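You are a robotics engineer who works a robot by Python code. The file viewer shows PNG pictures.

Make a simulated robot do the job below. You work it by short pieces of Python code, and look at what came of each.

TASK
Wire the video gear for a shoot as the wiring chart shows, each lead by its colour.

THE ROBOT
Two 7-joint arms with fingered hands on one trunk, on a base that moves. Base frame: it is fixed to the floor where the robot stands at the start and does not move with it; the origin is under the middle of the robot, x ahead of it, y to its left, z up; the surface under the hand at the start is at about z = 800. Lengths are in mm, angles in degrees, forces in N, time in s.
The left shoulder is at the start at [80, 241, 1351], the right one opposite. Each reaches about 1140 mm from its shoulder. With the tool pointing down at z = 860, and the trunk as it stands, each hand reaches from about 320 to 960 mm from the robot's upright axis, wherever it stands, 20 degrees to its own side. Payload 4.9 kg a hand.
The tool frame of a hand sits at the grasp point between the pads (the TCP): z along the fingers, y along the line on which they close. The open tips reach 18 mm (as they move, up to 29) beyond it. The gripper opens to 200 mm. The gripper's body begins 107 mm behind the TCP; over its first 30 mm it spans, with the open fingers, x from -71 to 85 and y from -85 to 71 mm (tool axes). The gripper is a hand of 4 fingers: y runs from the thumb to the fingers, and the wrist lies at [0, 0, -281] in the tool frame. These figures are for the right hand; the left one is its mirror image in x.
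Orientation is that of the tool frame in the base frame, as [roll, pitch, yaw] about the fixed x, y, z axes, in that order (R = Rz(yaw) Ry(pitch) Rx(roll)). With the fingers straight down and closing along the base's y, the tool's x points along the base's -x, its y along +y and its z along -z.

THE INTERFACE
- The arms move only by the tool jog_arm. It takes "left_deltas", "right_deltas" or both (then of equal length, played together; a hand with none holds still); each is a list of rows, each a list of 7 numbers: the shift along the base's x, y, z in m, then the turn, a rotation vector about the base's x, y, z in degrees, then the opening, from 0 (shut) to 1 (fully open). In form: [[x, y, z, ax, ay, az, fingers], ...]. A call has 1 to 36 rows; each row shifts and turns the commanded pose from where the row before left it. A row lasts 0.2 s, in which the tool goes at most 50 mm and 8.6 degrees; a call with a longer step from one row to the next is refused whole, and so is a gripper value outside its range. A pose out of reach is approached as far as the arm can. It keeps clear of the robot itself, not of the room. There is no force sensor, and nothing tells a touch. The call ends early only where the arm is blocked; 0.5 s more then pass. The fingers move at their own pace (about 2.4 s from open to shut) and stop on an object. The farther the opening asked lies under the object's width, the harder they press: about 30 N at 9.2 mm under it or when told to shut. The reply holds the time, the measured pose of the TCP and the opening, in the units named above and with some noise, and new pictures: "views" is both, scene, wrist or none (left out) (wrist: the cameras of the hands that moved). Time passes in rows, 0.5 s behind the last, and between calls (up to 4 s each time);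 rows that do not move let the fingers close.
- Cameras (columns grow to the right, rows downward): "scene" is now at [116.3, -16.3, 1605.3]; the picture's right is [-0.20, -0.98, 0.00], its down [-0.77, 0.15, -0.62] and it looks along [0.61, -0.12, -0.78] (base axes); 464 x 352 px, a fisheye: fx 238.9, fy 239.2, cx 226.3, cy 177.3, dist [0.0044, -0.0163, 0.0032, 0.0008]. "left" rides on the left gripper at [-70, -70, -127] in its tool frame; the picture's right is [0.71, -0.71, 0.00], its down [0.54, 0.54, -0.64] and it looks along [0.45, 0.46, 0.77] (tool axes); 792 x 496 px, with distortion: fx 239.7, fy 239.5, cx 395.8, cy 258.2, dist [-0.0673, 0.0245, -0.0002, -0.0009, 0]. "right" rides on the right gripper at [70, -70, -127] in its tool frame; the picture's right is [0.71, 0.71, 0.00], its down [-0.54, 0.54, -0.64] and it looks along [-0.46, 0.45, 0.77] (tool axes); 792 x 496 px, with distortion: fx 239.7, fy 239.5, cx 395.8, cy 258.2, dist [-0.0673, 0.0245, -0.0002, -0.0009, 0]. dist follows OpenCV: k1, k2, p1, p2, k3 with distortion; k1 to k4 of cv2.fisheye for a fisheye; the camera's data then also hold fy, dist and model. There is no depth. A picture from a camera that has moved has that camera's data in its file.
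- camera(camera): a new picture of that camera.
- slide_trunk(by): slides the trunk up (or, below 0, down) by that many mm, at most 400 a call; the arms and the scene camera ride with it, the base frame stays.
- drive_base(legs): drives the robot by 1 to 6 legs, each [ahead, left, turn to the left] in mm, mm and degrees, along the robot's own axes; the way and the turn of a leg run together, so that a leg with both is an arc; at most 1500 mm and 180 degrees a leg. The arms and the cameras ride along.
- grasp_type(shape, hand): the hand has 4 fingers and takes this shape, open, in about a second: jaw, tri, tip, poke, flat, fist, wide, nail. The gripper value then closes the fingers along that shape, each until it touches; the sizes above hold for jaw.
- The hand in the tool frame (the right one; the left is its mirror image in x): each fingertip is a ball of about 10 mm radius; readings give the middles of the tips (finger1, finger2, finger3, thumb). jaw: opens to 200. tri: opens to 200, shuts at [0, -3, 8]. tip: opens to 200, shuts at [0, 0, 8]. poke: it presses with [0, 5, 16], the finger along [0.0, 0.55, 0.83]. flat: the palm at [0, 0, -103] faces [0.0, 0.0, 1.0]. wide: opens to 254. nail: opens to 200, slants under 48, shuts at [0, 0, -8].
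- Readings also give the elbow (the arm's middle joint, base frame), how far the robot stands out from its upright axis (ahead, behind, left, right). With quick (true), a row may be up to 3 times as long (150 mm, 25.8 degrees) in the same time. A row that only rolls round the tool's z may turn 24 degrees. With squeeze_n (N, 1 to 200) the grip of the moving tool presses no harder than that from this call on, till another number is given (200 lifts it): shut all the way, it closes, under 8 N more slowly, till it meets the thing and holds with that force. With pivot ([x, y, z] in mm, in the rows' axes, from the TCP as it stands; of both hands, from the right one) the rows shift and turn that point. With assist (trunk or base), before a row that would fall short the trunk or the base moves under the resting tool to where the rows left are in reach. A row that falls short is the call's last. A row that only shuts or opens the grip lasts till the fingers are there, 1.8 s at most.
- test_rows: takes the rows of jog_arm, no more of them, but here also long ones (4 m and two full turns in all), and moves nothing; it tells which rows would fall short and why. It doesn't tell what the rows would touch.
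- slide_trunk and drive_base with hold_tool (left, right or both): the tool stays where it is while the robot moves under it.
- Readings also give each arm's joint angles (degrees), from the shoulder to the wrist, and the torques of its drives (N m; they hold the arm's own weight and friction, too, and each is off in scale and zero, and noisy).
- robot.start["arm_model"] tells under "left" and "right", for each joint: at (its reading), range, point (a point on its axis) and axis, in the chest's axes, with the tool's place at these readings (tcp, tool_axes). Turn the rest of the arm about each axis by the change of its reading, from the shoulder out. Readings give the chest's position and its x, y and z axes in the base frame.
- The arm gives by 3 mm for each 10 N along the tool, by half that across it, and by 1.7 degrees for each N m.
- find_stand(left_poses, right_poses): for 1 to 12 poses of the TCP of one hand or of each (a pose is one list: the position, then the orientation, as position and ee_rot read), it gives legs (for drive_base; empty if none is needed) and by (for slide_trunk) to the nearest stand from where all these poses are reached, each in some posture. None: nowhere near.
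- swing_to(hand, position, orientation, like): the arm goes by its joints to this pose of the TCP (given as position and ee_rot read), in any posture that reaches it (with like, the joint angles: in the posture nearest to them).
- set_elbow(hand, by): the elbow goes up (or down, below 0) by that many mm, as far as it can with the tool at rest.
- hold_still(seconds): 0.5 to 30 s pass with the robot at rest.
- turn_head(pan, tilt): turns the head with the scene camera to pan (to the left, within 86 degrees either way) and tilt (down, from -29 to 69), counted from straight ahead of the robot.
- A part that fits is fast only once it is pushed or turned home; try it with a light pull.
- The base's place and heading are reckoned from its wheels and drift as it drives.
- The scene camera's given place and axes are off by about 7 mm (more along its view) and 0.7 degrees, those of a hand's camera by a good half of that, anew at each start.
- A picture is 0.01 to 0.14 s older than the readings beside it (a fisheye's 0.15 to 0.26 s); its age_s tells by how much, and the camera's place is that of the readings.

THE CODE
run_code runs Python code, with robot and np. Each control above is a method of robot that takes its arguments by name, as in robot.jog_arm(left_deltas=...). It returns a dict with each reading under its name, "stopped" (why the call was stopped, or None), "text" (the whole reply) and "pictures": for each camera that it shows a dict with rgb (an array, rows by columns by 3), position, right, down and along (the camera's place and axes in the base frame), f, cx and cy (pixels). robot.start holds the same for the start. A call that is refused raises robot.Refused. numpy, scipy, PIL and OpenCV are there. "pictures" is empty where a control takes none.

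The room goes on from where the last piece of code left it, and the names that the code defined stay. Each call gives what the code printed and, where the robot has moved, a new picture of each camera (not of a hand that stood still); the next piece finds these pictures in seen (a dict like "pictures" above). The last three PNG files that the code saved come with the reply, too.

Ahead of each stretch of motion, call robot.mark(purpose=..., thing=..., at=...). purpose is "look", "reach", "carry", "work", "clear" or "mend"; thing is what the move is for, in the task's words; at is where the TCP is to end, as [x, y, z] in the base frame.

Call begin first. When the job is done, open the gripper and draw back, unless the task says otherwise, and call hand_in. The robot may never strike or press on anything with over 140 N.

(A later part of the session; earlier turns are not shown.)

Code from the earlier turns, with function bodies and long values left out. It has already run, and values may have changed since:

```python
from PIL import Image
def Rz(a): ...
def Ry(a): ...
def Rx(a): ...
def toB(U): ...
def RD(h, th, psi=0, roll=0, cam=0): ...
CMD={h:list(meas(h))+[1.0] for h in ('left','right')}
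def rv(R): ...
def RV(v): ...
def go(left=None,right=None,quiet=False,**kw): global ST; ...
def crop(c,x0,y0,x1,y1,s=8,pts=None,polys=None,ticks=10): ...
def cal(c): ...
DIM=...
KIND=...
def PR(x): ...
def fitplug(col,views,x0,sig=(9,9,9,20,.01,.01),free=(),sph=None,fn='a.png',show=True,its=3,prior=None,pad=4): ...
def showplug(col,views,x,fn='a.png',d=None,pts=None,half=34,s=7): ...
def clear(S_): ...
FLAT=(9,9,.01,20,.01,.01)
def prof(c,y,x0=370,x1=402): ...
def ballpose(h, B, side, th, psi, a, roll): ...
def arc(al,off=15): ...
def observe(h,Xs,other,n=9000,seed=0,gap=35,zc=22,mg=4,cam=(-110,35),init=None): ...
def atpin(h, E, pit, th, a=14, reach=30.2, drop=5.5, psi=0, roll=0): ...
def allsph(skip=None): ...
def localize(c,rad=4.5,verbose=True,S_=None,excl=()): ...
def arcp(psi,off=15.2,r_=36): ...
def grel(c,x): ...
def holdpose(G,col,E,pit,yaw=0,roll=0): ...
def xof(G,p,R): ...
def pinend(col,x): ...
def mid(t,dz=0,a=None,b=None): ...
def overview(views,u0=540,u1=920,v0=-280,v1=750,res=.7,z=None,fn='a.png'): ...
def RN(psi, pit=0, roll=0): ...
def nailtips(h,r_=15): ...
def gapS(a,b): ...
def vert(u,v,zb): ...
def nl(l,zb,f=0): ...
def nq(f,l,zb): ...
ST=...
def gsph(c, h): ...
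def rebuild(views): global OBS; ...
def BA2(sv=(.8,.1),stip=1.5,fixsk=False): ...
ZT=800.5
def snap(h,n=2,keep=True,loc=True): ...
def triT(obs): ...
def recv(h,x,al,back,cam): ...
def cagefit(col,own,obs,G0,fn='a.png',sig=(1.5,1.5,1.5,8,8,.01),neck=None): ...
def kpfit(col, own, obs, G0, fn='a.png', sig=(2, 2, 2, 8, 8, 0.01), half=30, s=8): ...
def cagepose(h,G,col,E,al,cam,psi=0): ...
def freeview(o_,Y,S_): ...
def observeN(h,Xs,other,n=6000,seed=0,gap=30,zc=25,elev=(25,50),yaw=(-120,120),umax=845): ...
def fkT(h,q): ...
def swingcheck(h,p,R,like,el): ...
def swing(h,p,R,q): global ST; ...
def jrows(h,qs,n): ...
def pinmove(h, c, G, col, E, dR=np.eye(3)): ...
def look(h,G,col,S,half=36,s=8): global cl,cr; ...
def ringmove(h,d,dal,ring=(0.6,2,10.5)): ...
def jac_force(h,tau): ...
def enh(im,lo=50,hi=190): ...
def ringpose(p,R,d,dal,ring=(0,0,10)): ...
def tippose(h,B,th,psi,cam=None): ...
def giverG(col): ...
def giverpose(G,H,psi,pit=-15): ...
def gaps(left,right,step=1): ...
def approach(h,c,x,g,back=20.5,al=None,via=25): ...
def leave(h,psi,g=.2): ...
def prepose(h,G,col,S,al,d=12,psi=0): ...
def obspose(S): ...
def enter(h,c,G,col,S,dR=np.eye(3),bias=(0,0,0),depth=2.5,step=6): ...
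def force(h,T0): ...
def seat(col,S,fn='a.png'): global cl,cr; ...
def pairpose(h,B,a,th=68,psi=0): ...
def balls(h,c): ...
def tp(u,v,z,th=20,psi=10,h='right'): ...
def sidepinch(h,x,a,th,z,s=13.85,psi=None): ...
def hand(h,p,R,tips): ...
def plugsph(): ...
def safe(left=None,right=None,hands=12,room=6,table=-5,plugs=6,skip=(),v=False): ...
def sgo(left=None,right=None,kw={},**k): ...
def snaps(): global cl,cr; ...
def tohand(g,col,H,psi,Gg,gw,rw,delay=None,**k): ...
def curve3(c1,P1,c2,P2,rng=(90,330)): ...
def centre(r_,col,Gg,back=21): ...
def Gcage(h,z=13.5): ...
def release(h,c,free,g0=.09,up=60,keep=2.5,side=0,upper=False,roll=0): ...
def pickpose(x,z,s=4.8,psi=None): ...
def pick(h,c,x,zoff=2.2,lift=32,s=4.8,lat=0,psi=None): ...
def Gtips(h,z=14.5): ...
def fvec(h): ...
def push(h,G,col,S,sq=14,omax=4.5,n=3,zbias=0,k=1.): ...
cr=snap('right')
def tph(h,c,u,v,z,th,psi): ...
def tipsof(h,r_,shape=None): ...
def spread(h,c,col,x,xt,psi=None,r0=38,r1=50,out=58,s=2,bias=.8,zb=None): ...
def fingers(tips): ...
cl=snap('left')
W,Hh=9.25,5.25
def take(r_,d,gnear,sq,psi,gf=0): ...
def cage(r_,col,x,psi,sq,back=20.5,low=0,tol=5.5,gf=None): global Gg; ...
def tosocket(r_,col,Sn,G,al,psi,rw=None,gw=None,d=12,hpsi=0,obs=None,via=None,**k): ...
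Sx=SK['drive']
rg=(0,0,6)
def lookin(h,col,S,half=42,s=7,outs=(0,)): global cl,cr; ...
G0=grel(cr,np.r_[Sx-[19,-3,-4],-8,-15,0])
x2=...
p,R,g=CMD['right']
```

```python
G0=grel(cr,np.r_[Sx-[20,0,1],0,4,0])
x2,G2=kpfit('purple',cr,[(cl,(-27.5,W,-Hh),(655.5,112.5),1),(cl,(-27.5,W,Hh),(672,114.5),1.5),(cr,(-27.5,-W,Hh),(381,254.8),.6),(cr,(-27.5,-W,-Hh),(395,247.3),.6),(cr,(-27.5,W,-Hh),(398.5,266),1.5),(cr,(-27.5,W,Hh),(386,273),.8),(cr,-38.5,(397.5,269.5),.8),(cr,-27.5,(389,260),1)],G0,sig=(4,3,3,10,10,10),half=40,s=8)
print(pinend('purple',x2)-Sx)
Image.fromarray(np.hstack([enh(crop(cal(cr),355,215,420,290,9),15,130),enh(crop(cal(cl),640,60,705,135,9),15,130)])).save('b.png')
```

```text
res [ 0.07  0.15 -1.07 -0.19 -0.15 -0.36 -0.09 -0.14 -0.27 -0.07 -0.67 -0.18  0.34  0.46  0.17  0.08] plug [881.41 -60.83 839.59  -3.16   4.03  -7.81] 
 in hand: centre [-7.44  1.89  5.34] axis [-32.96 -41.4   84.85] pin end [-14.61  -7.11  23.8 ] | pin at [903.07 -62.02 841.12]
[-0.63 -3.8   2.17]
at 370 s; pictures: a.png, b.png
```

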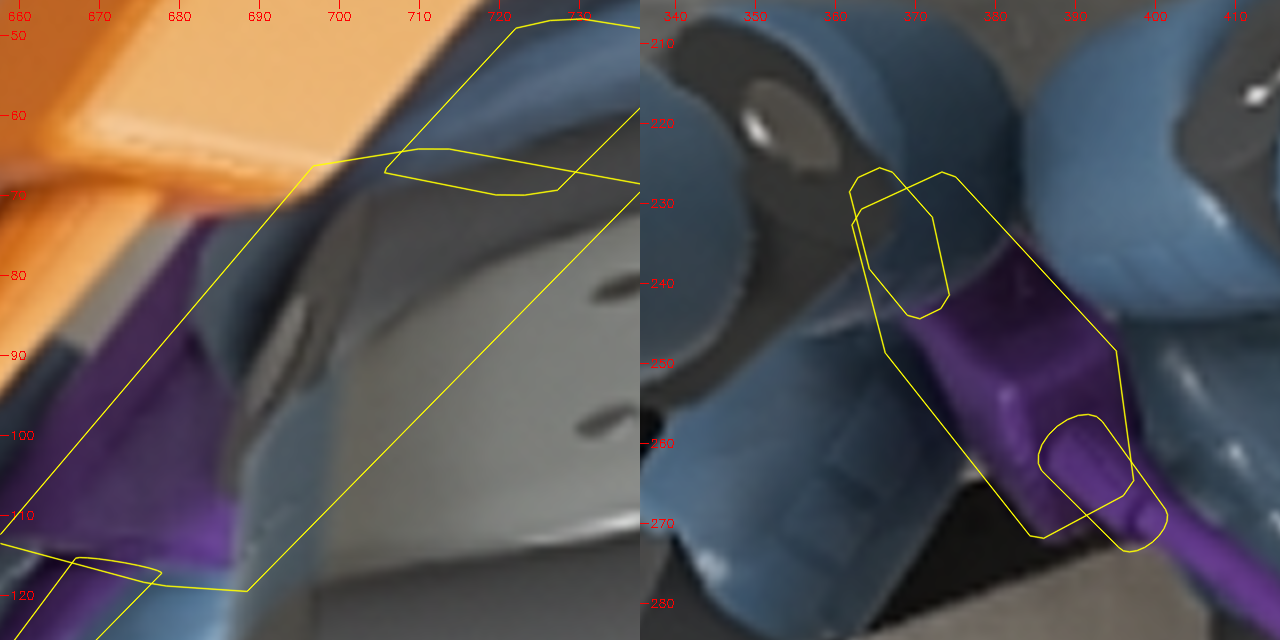

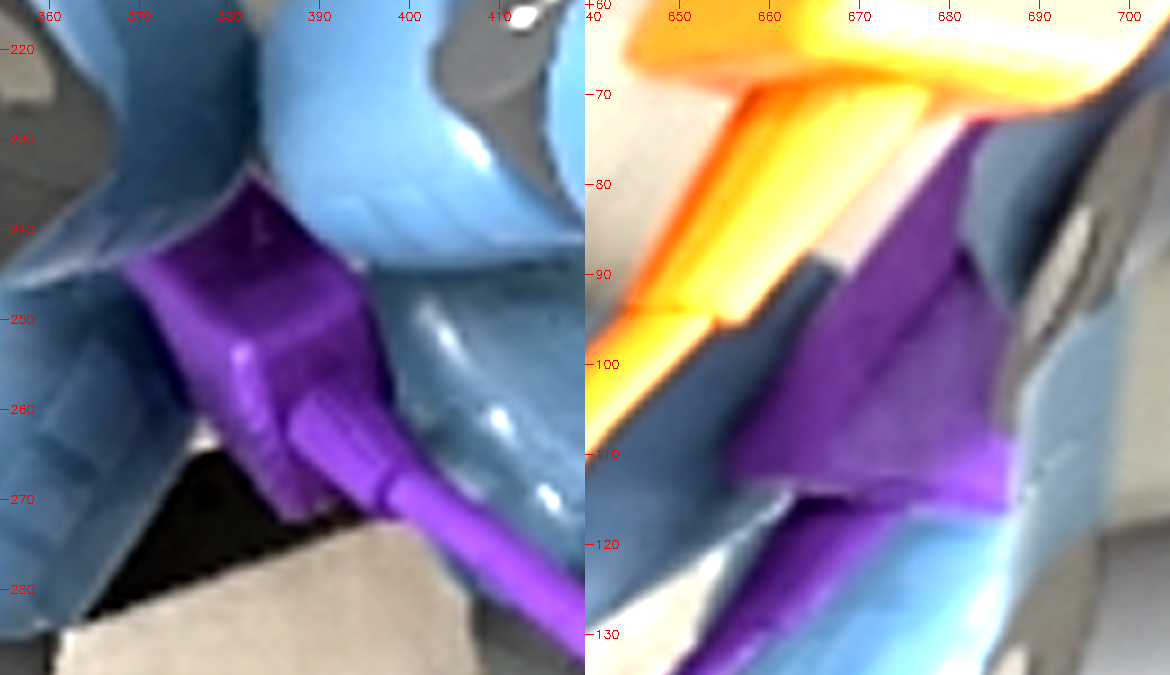

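```python
p,R,g=CMD['right']
go(right=[(p+[-4,1,1.5],R,None,4.5),(p+[-14,3,5],R,None,6)],quiet=True)
x=look('right',G2,'purple',Sx,half=42,s=7);print(ST['right_finger_gap'])
```

```text
left off [-1.13  0.07  1.68] [0.37 0.13 0.09] 1 sockets
right off [-0.07  1.46 -1.97] [ 0.12 -0.04 -0.24] 3 sockets
plug [868.92 -61.79 840.77  -3.67   3.31  -8.17] pin-socket [-13.12  -4.96   3.08]
[[13.2, -0.3, 6.3], [2.9, 16.1, 5.9], [-19.8, -1.0, 8.9], [-0.3, -15.5, 5.9]] [0.94, 12.1, -1.9, 17.5, -1.02, 1.45, -0.42]
19.2
at 373 s; pictures: scene, right, a.png
```

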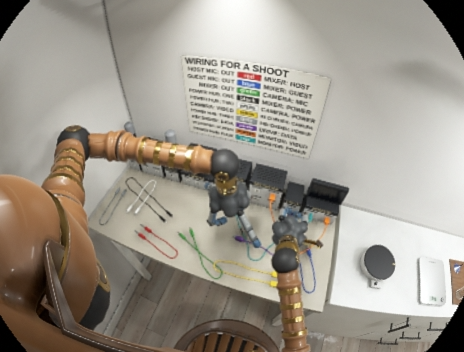

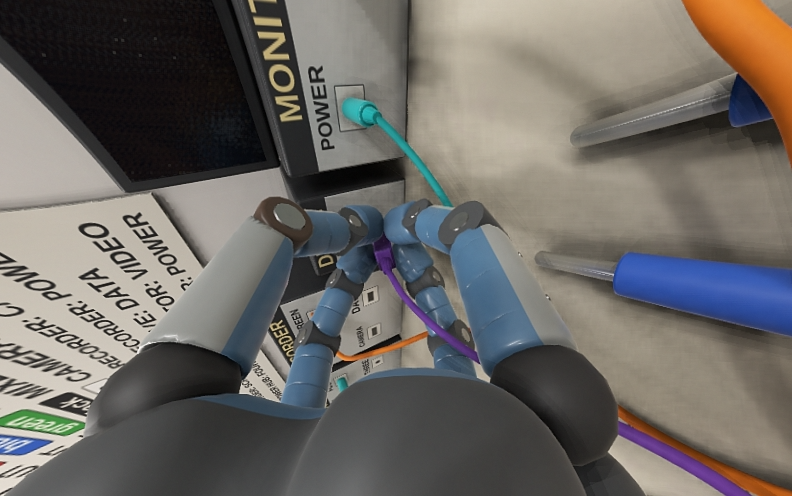

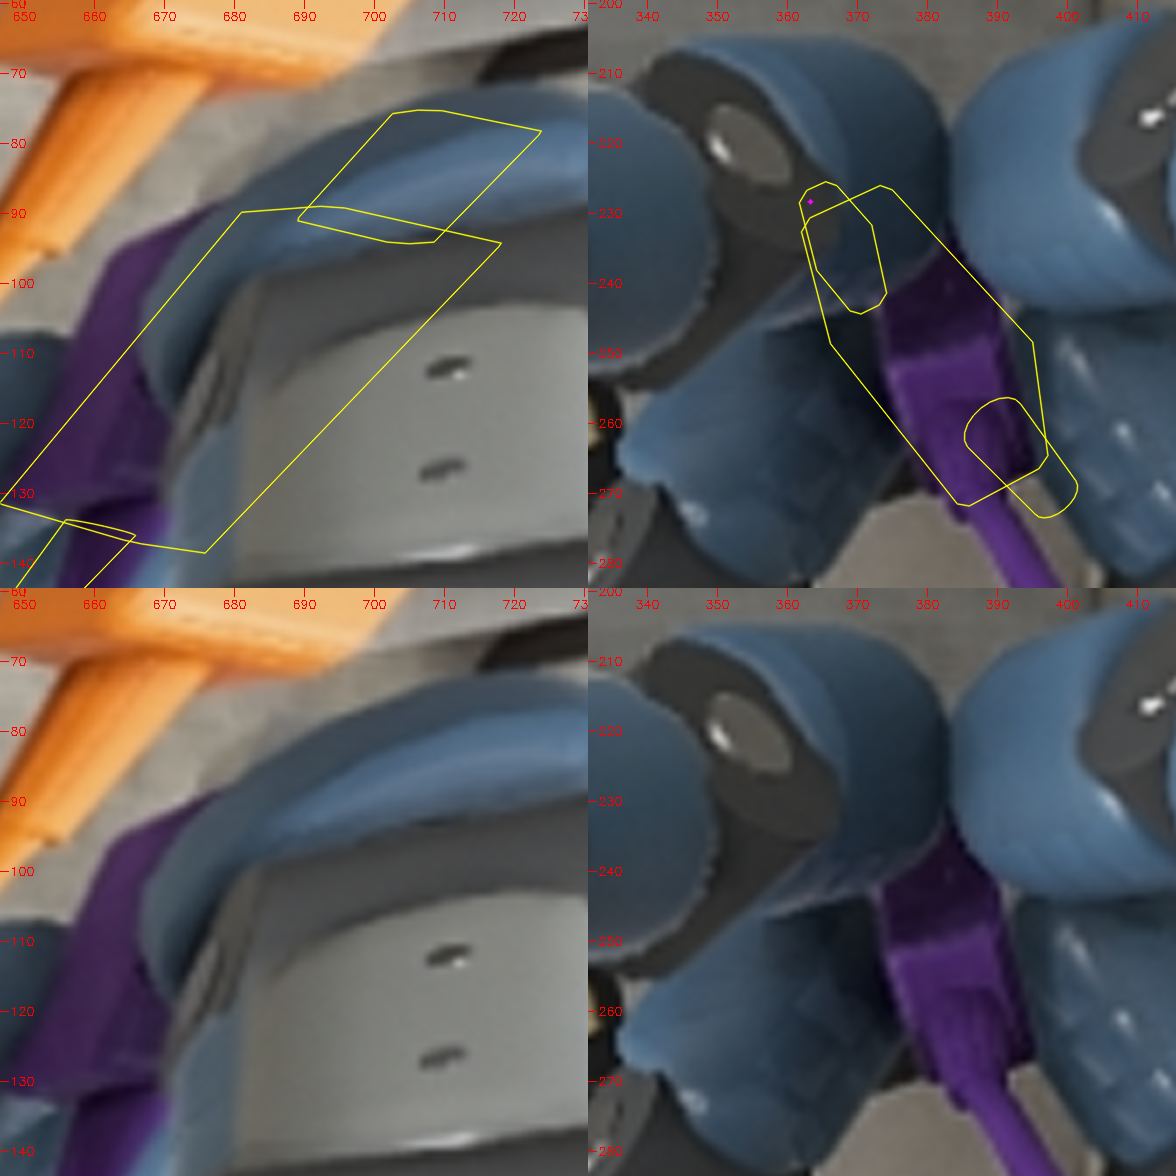

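```python
G3=(np.array([-5.5,1,5.5]),Gcage('right')[1])
ps,Rs=cagepose('right',G3,'purple',(877,-52,812.5),47,90);ps=ps-np.array([0.5,1,-1])
w=[(ps+[-2,0,6],RD('right',50,0,0,90),None,8,5),(ps,Rs,None,4,4)]
robot.mark(purpose='mend',thing='purple plug, laid down for a new grip',at=toB(ps).tolist())
sgo(right=w,kw=dict(quiet=True));cr=snap('right');print(clear(hand('right',*cr['tcp'],np.array(ST['right_fingertips'])))['table'],balls('right',cr).round(1))
w=[(ps+[-1,0,1],Rs,.14,3),(ps+[-4,0,4],Rs,.22,3),(ps+[-10,0,14],Rs,.24,8)]
sgo(right=w,kw=dict(squeeze_n=200,quiet=True),room=2);C=snaps()
Image.fromarray(np.hstack([crop(cal(cr),320,150,470,300,4,ticks=20),crop(cal(cl),560,30,710,180,4,ticks=20)])).save('a.png')
```

```text
{'r:table': (4.6, 4, 5), 'r:drive': (21.0, 0, 36), 'r:plugs': (20.6, 4, 48)} 5 rows
right off [ 0.5   1.21 -2.38] [-0.16  0.18  0.  ] 1 sockets
(np.float64(-0.5494169528188877), 23) [[853.  -66.  819.1]
 [850.4 -48.2 815.9]
 [872.6 -43.9 833.3]
 [867.2 -66.2 830.9]]
{'r:table': (0.9, 1, 0), 'r:drive': (18.5, 1, 41), 'r:mon': (21.7, 1, 59), 'r:plugs': (15.2, 1, 48)} 5 rows
left off [-0.67 -0.47  0.69] [0.43 0.15 0.07] 2 sockets
right off [ 1.01  1.92 -2.3 ] [-0.12  0.22 -0.01] 2 sockets
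at 377 s; pictures: scene, right, a.png
```

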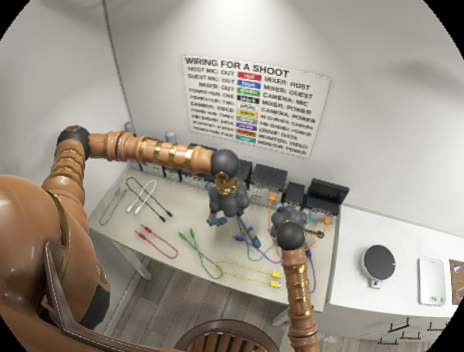

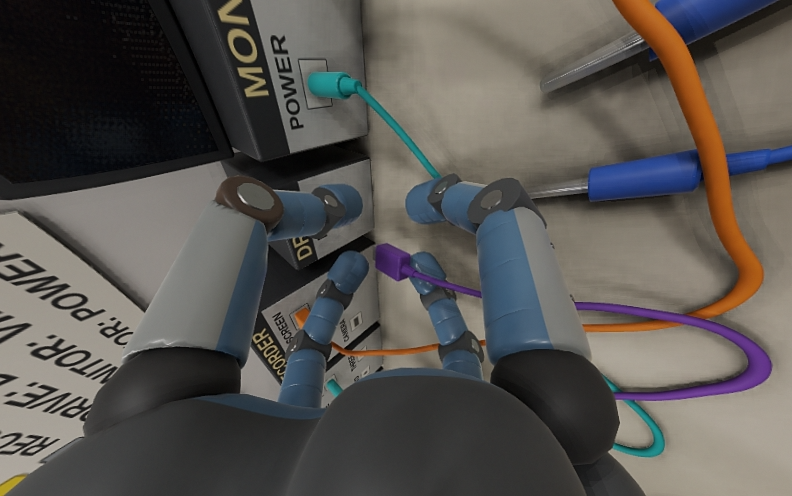

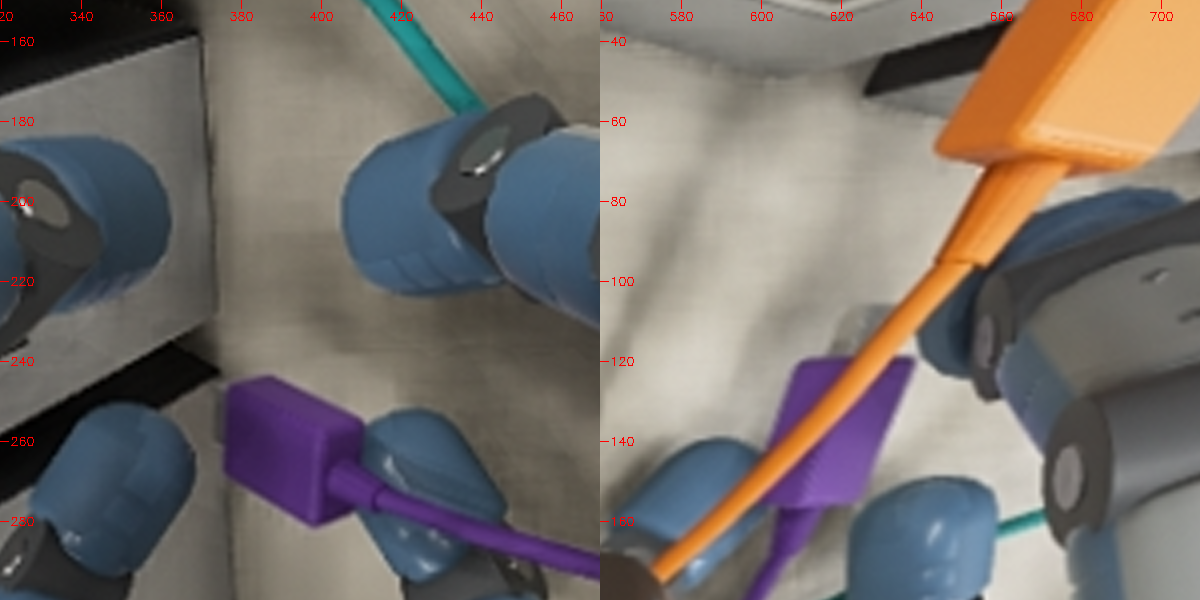

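```python
x0=np.array([858,-35,806,0,0,0.]);x,_=kpfit('purple',cr,[(cr,(0,-W,Hh),(376,249),1),(cr,(-27.5,-W,Hh),(397,261),.7),(cr,(-27.5,-W,-Hh),(410.5,255),.7),(cr,(0,-W,-Hh),(388,243.5),.7),(cr,(-27.5,W,Hh),(398.5,282),.7),(cr,(0,W,Hh),(375.5,268.5),.7),(cl,(0,-W,Hh),(638.5,119),.8),(cl,(-27.5,-W,Hh),(624.5,156),.8)],grel(cr,x0),sig=(20,20,20,30,30,30),half=40,s=7)
print(balls('right',cr).round(1))
```

```text
res [ 0.35 -0.53  1.22 -0.2   0.19  0.82 -0.02  0.41  0.16  0.65  0.95 -0.01  1.05 -0.95  0.86 -0.76] plug [848.95 -32.07 832.23  10.22  -8.26  10.56] 
 in hand: centre [-12.8   20.62   9.43] axis [-56.12 -31.22  76.66] pin end [-25.01  13.83  26.11] | pin at [870.14 -28.25 829.1 ]
[[835.4 -79.1 820.9]
 [831.2 -27.4 818.5]
 [868.3 -32.5 853.4]
 [869.  -79.3 852.6]]
at 377 s; pictures: a.png
```

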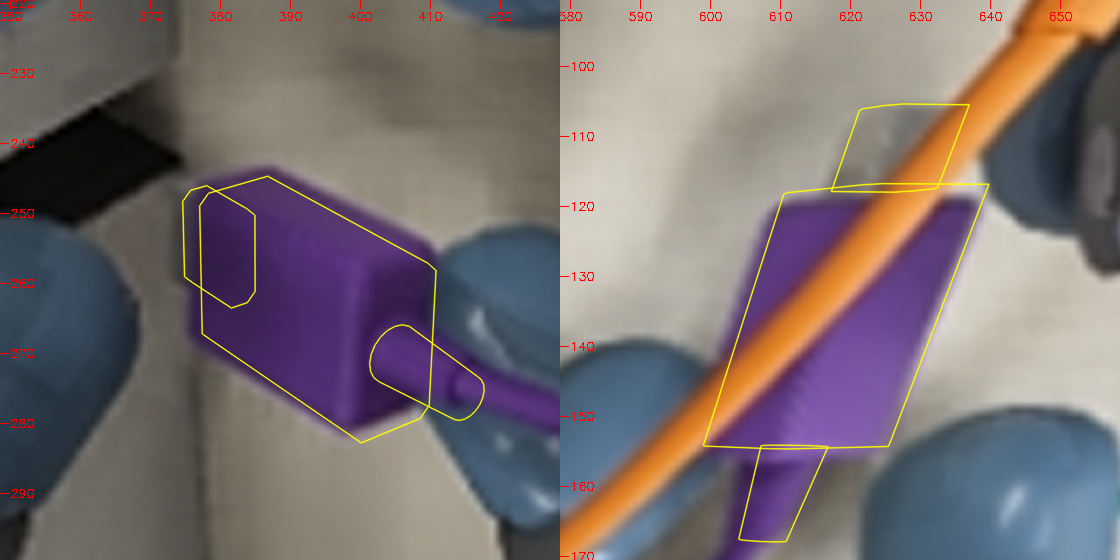

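```python
p,R,g=CMD['right'];b=np.array(ST['right_fingertips'])[1]
w=[(*ringpose(p,R,[0,0,-6.5],18,b),None,4,5),(*ringpose(p,R,[-14,14,-6],18,b),None,7,5),(*ringpose(p,R,[-16,14,8],14,b),None,8,5)]
sgo(right=w,kw=dict(quiet=True),room=3);C=snaps()
Image.fromarray(np.hstack([crop(cal(cr),320,150,470,300,4,ticks=20),crop(cal(cl),540,30,690,180,4,ticks=20)])).save('a.png')
```

```text
{'r:table': (3.8, 3, 0), 'r:rec': (12.1, 3, 48), 'r:drive': (10.0, 3, 41), 'r:mon': (12.7, 3, 64), 'r:plugs': (-0.6, 6, 48)} 9 rows
Traceback (most recent call last):
  File "code213", line 3, in <module>
    sgo(right=w,kw=dict(quiet=True),room=3);C=snaps()
    ~~~^^^^^^^^^^^^^^^^^^^^^^^^^^^^^^^^^^^^
  File "code151", line 35, in sgo
    safe(left,right,**k);return go(left=left,right=right,**kw)
    ~~~~^^^^^^^^^^^^^^^^
  File "code151", line 33, in safe
    if bad: raise RuntimeError(str(bad))
            ^^^^^^^^^^^^^^^^^^^^^^^^^^^^
RuntimeError: {('r', 'plugs'): (-0.6, 6, 48)}
at 377 s; pictures: scene
```

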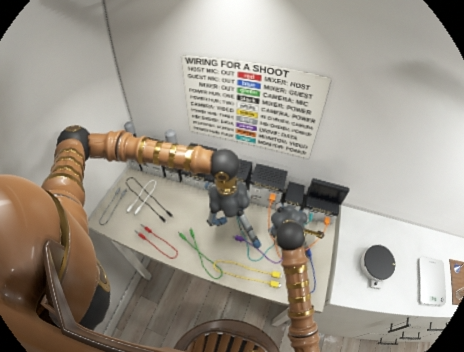

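```python
w=[(*ringpose(p,R,[-3,-2,-6.5],18,b),None,4,5),(*ringpose(p,R,[-24,1,-6.5],19,b),None,7,5)]
sgo(right=w,kw=dict(quiet=True),room=3);C=snaps()
Image.fromarray(np.hstack([crop(cal(cr),320,150,470,300,4,ticks=20),crop(cal(cl),540,30,690,180,4,ticks=20)])).save('a.png')
```

```text
{'r:table': (3.8, 6, 0), 'r:rec': (15.3, 3, 48), 'r:drive': (12.9, 3, 41), 'r:mon': (15.3, 3, 59), 'r:plugs': (12.7, 4, 48)} 7 rows
left off [-0.82 -0.12  1.06] [0.4  0.15 0.08] 2 sockets
no sockets
right off [ 0.92 -0.64 -2.26] [-0.33 -0.32 -0.15] 0 sockets
at 379 s; pictures: scene, right, a.png
```

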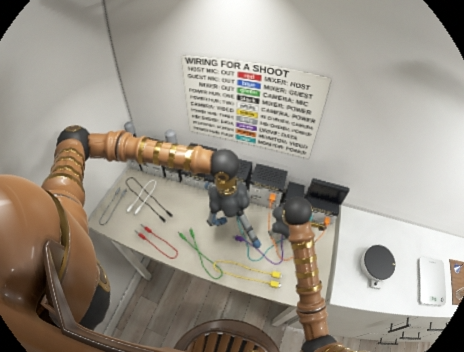

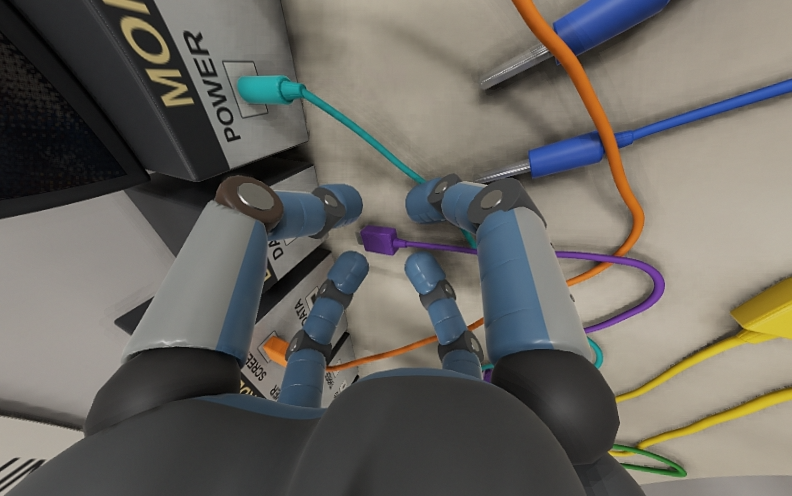

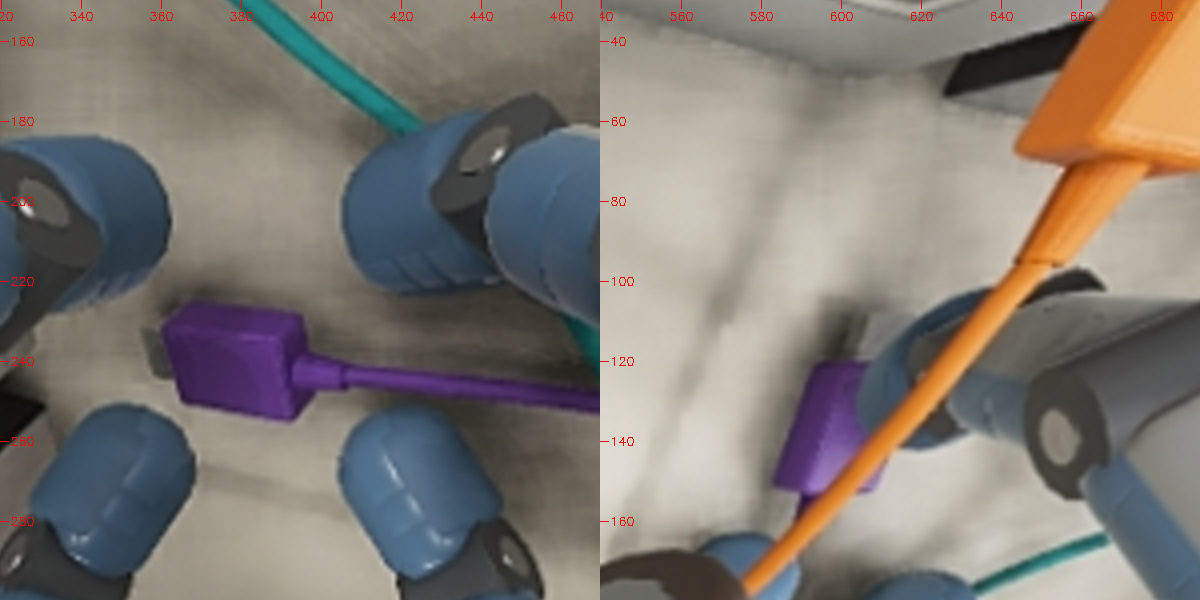

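```python
x0=np.array([847,-50,ZT+5.25,5,0,0.]);x,_=kpfit('purple',cr,[(cr,(0,-W,Hh),(360,231),.8),(cr,(-27.5,-W,Hh),(391.5,234),.7),(cr,(-27.5,-W,-Hh),(396,228),.8),(cr,(0,-W,-Hh),(367,224.5),.8),(cr,(-27.5,W,Hh),(392.3,255.3),.7),(cr,(0,W,Hh),(364.5,251),.7)],grel(cr,x0),sig=(20,20,.01,30,.01,.01),half=40,s=7,fn=None)
xr=fitplug('purple',[cr],x,sig=FLAT,show=False);print(xr);showplug('purple',[cr,cl],xr,half=40)
print(balls('right',cr).round(1))
overview([cr],u0=740,u1=905,v0=-150,v1=50,res=.25,z=802.5,fn='b.png');
```

```text
res [-0.22  0.01 -0.41  0.48  0.21 -0.01 -0.38  0.03  0.84 -0.12 -0.11 -0.4 ] plug [846.55 -41.48 805.75   8.19  -0.     0.  ] 
 in hand: centre [-15.04   7.51  29.14] axis [-74.03 -53.52  40.68] pin end [-31.15  -4.13  37.98] | pin at [868.07 -38.38 805.75]
[846.69 -41.21 805.75   8.29  -0.     0.  ]
[[811.9 -80.7 812.9]
 [810.6 -33.2 812.3]
 [854.8 -33.3 832.2]
 [853.9 -81.  832.3]]
at 379 s; pictures: a.png, b.png
```

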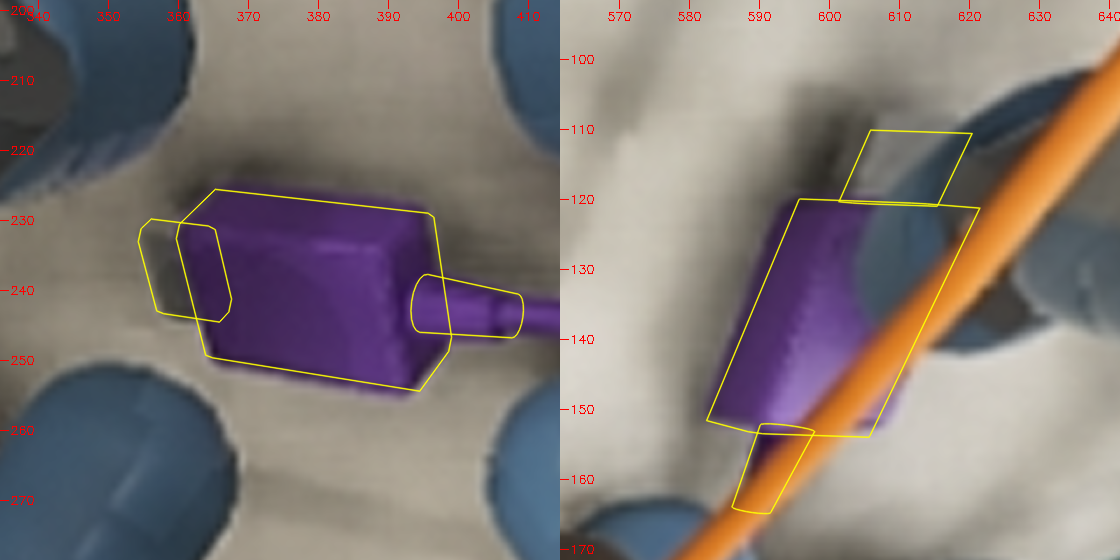

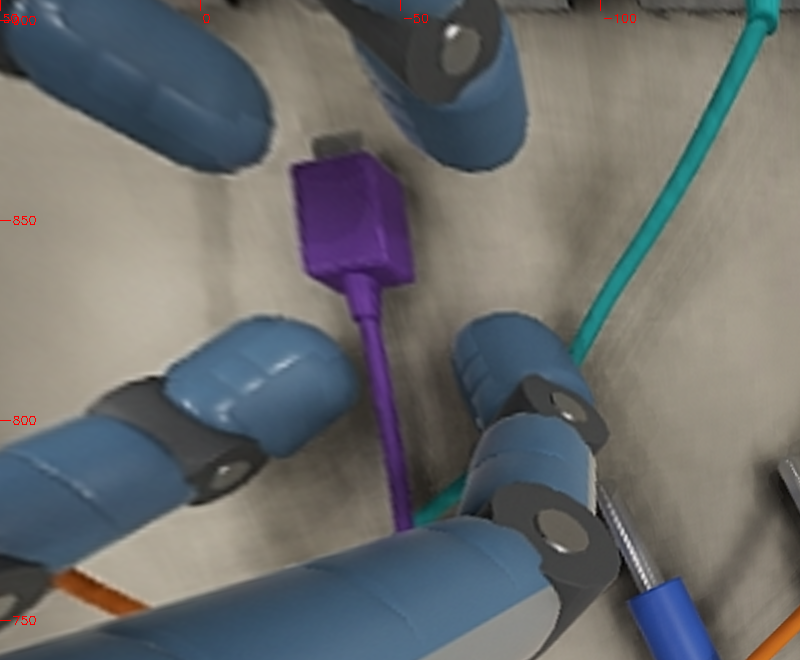

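```python
def sidepose(h,c,x,a,th,z,s=24.3,psi=None):
    p,R,g=sidepinch(h,x,a,th,z,s,psi);return p-c['off'],RV(-rv(c['tcp'][1]@c['cmd'][1].T))@R,g
pA=sidepose('right',cr,xr,22.7,41,812,s=26)
w=[(pA[0]+[-12,-5,7],RD('right',33,4,0,90),.23,10,5),(pA[0]+[-3,0,3],pA[1],pA[2],8,5),(*pA,4)]
robot.mark(purpose='reach',thing='purple plug, by its flat sides',at=toB(pA[0]).tolist())
sgo(right=w,kw=dict(quiet=True),room=3,plugs=2);C=snaps()
xr=fitplug('purple',[cr],xr,sig=FLAT,show=False);print(xr);showplug('purple',[cr,cl],xr,half=40)
print((balls('right',cr)-np.r_[xr[:2],0])@Rz(xr[3]),clear(hand('right',*cr['tcp'],np.array(ST['right_fingertips'])))['table'])
```

```text
{'r:table': (2.6, 5, 0), 'r:drive': (19.9, 5, 59), 'r:plugs': (9.7, 5, 46)} 6 rows
left off [-0.91 -0.02  1.04] [0.41 0.14 0.07] 2 sockets
no sockets
right off [ 1.81  1.97 -1.09] [-0.12  0.06 -0.05] 0 sockets
[847.37 -39.58 805.75   9.62  -0.     0.  ]
[[-12.14 -20.99 813.08]
 [-11.85  23.71 812.98]
 [ 22.41  23.4  842.13]
 [ 22.55 -22.01 842.35]] (np.float64(1.3823403275604278), 18)
at 381 s; pictures: scene, right, a.png
```

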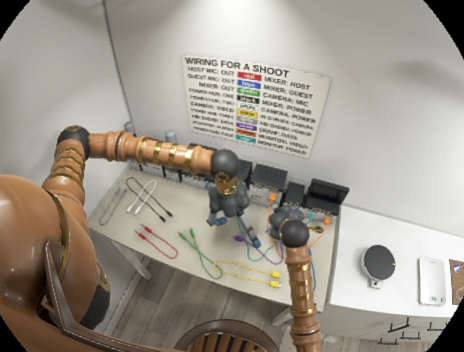

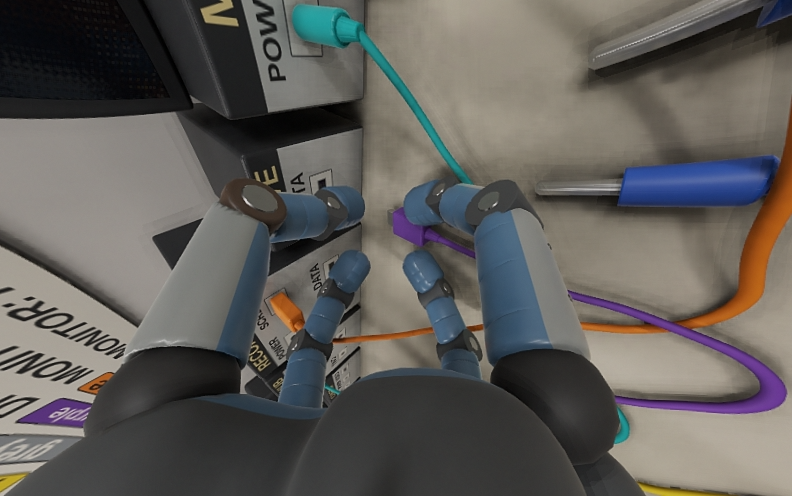

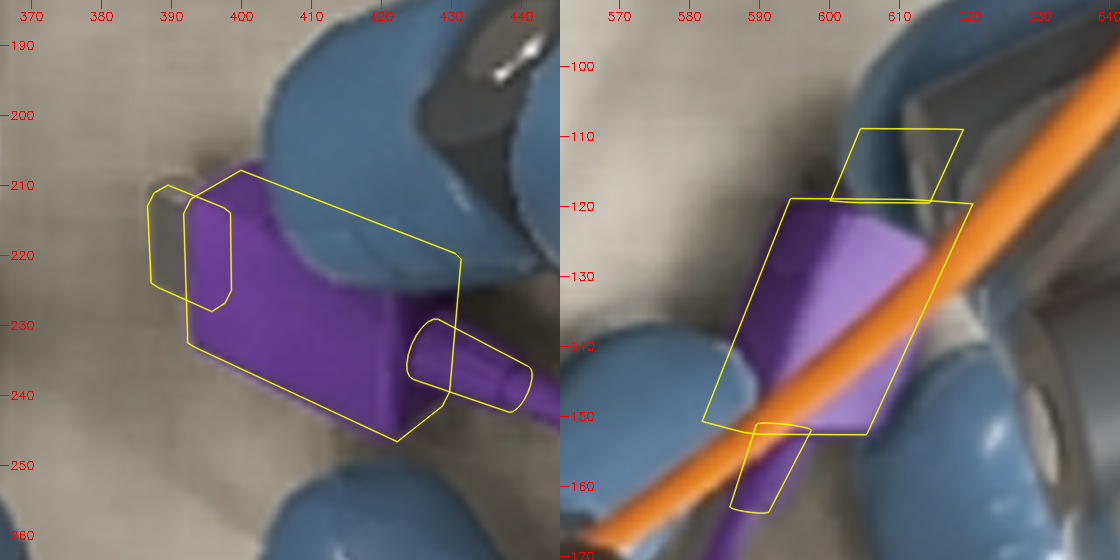

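```python
p,R,g=CMD['right']
go(right=[(p+[0,-1.5,-3],R,None,3.5),(p+[0,-1.5,-4.8],R,.19,3),(p+[0,-1.5,-5.6],R,0,3),(None,None,0)],squeeze_n=8,quiet=True)
cr=snap('right');print(ST['right_fingertips'],ST['right_finger_gap'],(balls('right',cr)-np.r_[xr[:2],0])@Rz(xr[3]))
Image.fromarray(crop(cal(cr),350,170,470,290,5,ticks=20)).save('b.png')
go(right=[(p+[0,-1.5,0],R,0,3),(p+[0,-3,18],R,0,7)],quiet=True);C=snaps();print(ST['right_fingertips'])
Image.fromarray(np.hstack([crop(cal(cr),350,170,470,290,5,ticks=20),crop(cal(cl),560,70,680,190,5,ticks=20)])).save('a.png')
```

```text
right off [ 1.41  0.94 -0.02] [-0.16  0.11 -0.06] 3 sockets
[[19.9, -5.3, 6.8], [-5.3, 17.2, 5.7], [-12.0, 0.1, 3.1], [0.0, -12.0, 4.3]] 21.8 [[ -4.51 -19.19 817.62]
 [ -3.05  14.51 819.84]
 [  7.88   6.86 832.73]
 [  8.34 -10.19 831.8 ]]
left off [-0.8  -0.22  0.96] [0.41 0.15 0.09] 2 sockets
right off [ 2.87  2.02 -1.69] [-0.16  0.01 -0.06] 1 sockets
[[19.9, -5.3, 6.8], [-5.3, 17.2, 5.7], [-12.0, 0.1, 3.1], [0.0, -12.0, 4.3]]
at 389 s; pictures: scene, right, b.png, a.png
```

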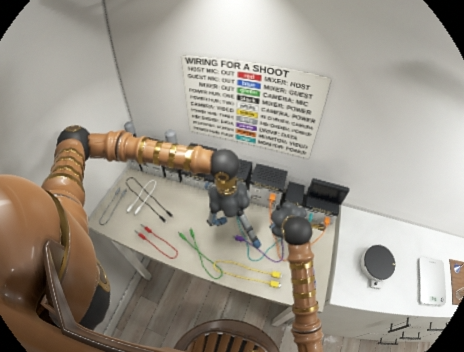

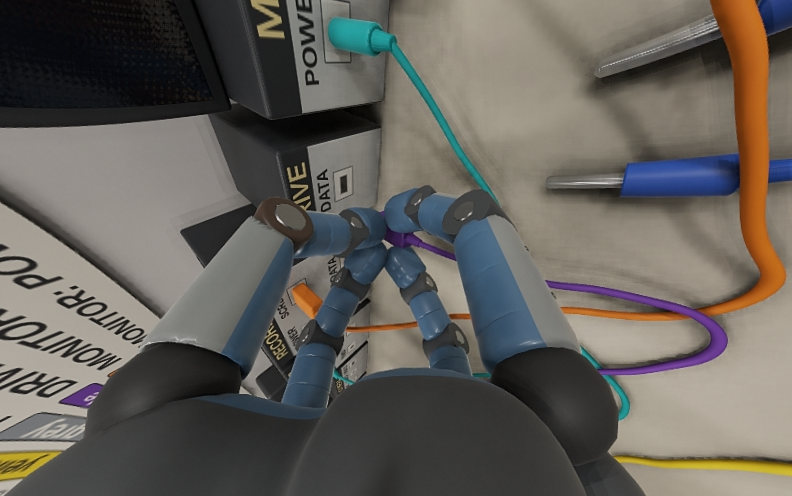

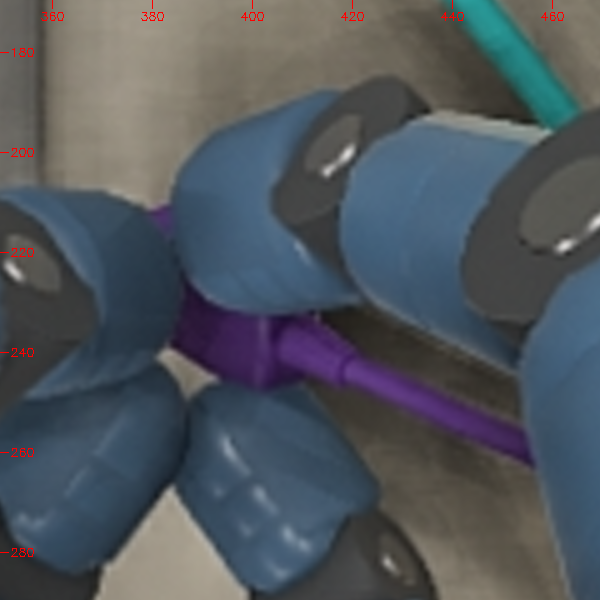

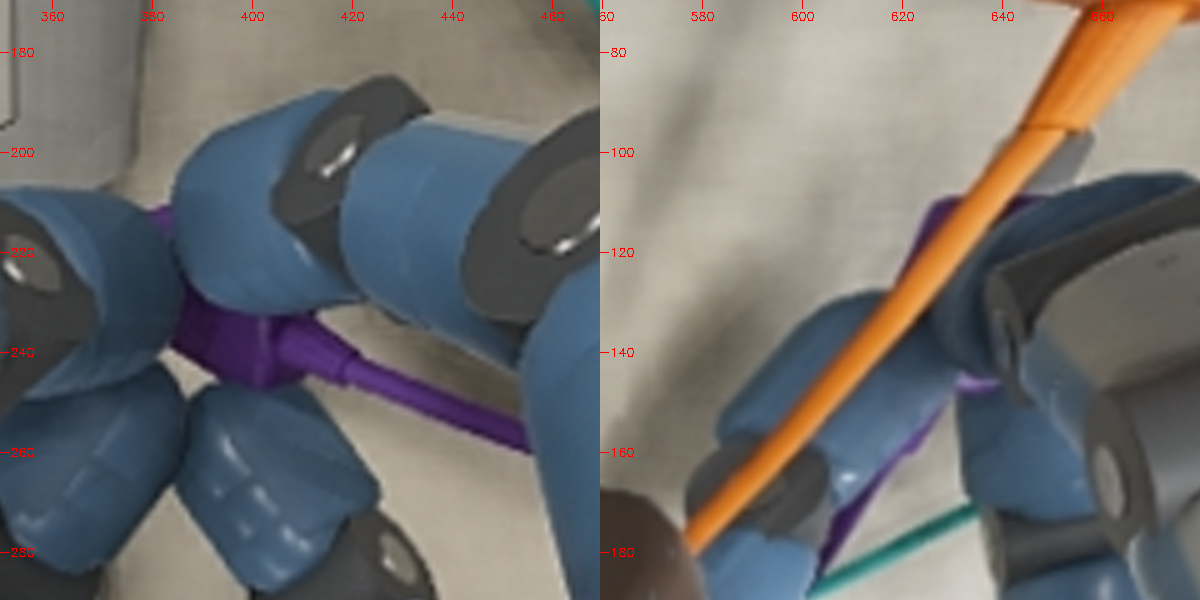

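```python
p,R=cr['tcp'];b=balls('right',cr)[:2].mean(0);x0=np.r_[b+[9,1,-4],8,-8,0]
x1,G1=kpfit('purple',cr,[(cr,(-27.5,W,Hh),(401.5,247.7),.6),(cr,-38.5,(418.5,243.5),.7),(cr,-27.5,(406.5,237),1),(cr,(0,-W,-Hh),(384,210),1.2),(cl,(0,W,-Hh),(625,110),1.2),(cl,(8,-6,2.25),(658.5,96.5),.8),(cl,-38.5,(620.5,159.5),1.5)],grel(cr,x0),sig=(5,2,5,6,20,2),half=40,s=8)
print('hinge',PR(x1).T@(b-x1[:3]),'upper',PR(x1).T@(balls('right',cr)[2:].mean(0)-x1[:3]),'rho',np.degrees(np.arccos(G1[1][2,0])))
Image.fromarray(np.hstack([enh(crop(cal(cr),370,200,430,260,10),15,140),enh(crop(cal(cl),605,85,665,145,10),30,200)])).save('b.png')
```

```text
res [ 0.05  1.16  0.04 -0.43  0.18 -0.38  0.69 -0.61  0.07 -0.13  0.12 -0.48  0.21  0.24] plug [856.61 -41.37 832.76   9.64  -7.02  -0.31] 
 in hand: centre [ 5.    3.5  19.54] axis [-49.07 -46.05  73.97] pin end [-5.67 -6.51 35.63] | pin at [877.9  -37.76 830.1 ]
hinge [-12.09   0.29   6.47] upper [-1.97  0.88 21.37] rho 42.292026119192435
at 389 s; pictures: a.png, b.png
```

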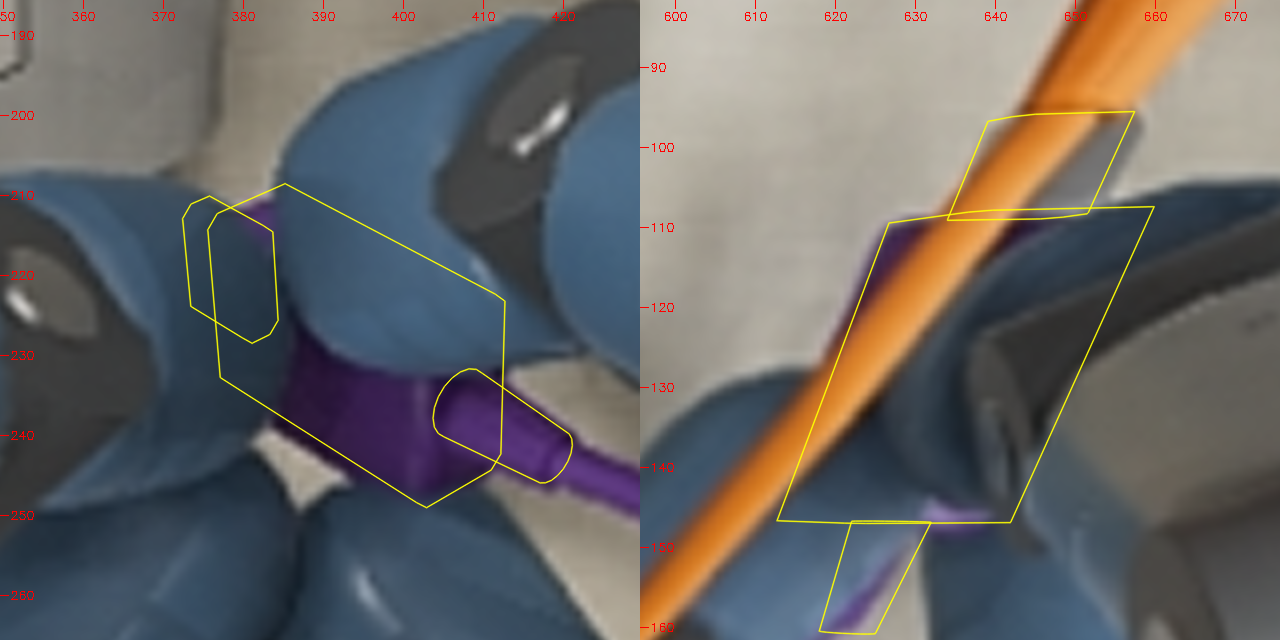

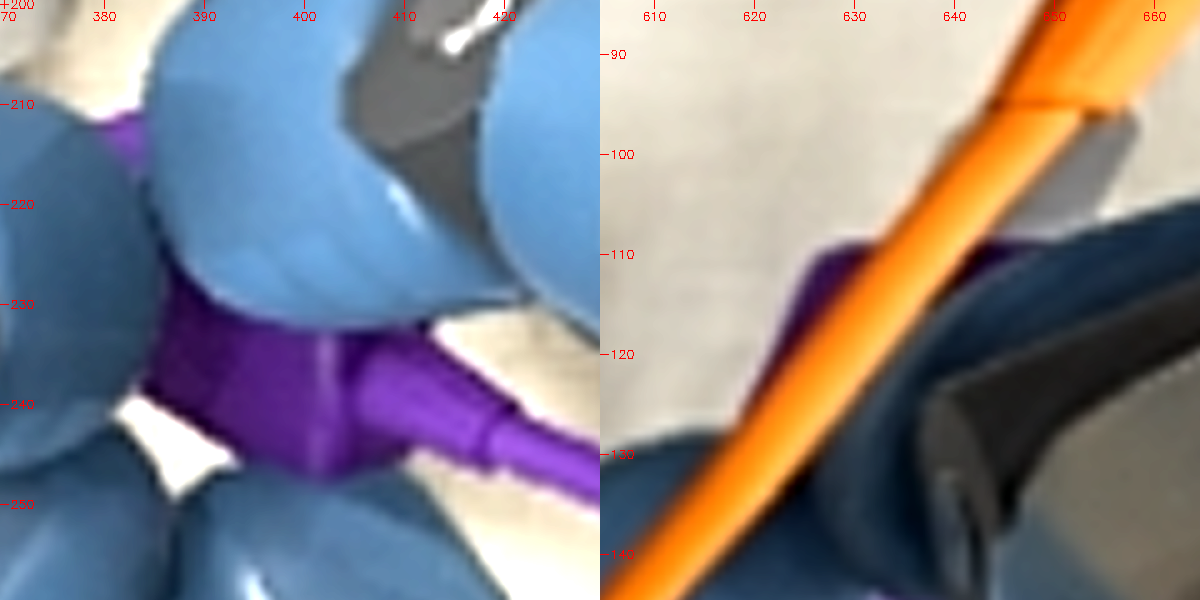

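```python
def levelpose(c,G,col,E,pit=0):
    R=Ry(-pit)@G[1].T;d=DIM[KIND[col]];p=np.array(E,float)-R@(G[0]+G[1][:,0]*(d['L']/2+d['tl']))
    return p-c['off'],RV(-rv(c['tcp'][1]@c['cmd'][1].T))@R
Gc=G1;pe,Re_=levelpose(cr,Gc,'purple',Sx-[7,0,0])
robot.mark(purpose='carry',thing='purple lead to DRIVE DATA',at=toB(pe).tolist())
sgo(right=[(pe+[-7,0,0],Re_,None,8,4),(pe,Re_,None,4)],kw=dict(quiet=True))
x=look('right',Gc,'purple',Sx,half=36,s=8);T0=np.array(ST['right_joint torques'])
```

```text
{'r:drive': (18.4, 4, 41)} 5 rows
left off [-0.85 -0.    1.22] [0.37 0.15 0.11] 2 sockets
right off [ 2.18  1.69 -1.59] [-0.28 -0.11  0.12] 3 sockets
plug [874.3  -58.55 839.07   0.18   0.12  -0.12] pin-socket [-7.65 -0.27  0.16]
[[19.9, -5.3, 6.8], [-5.3, 17.2, 5.7], [-12.0, 0.1, 3.1], [0.0, -12.0, 4.3]] [-0.19, 17.58, 0.86, 16.43, -0.91, 1.17, -0.52]
at 391 s; pictures: scene, right, a.png
```

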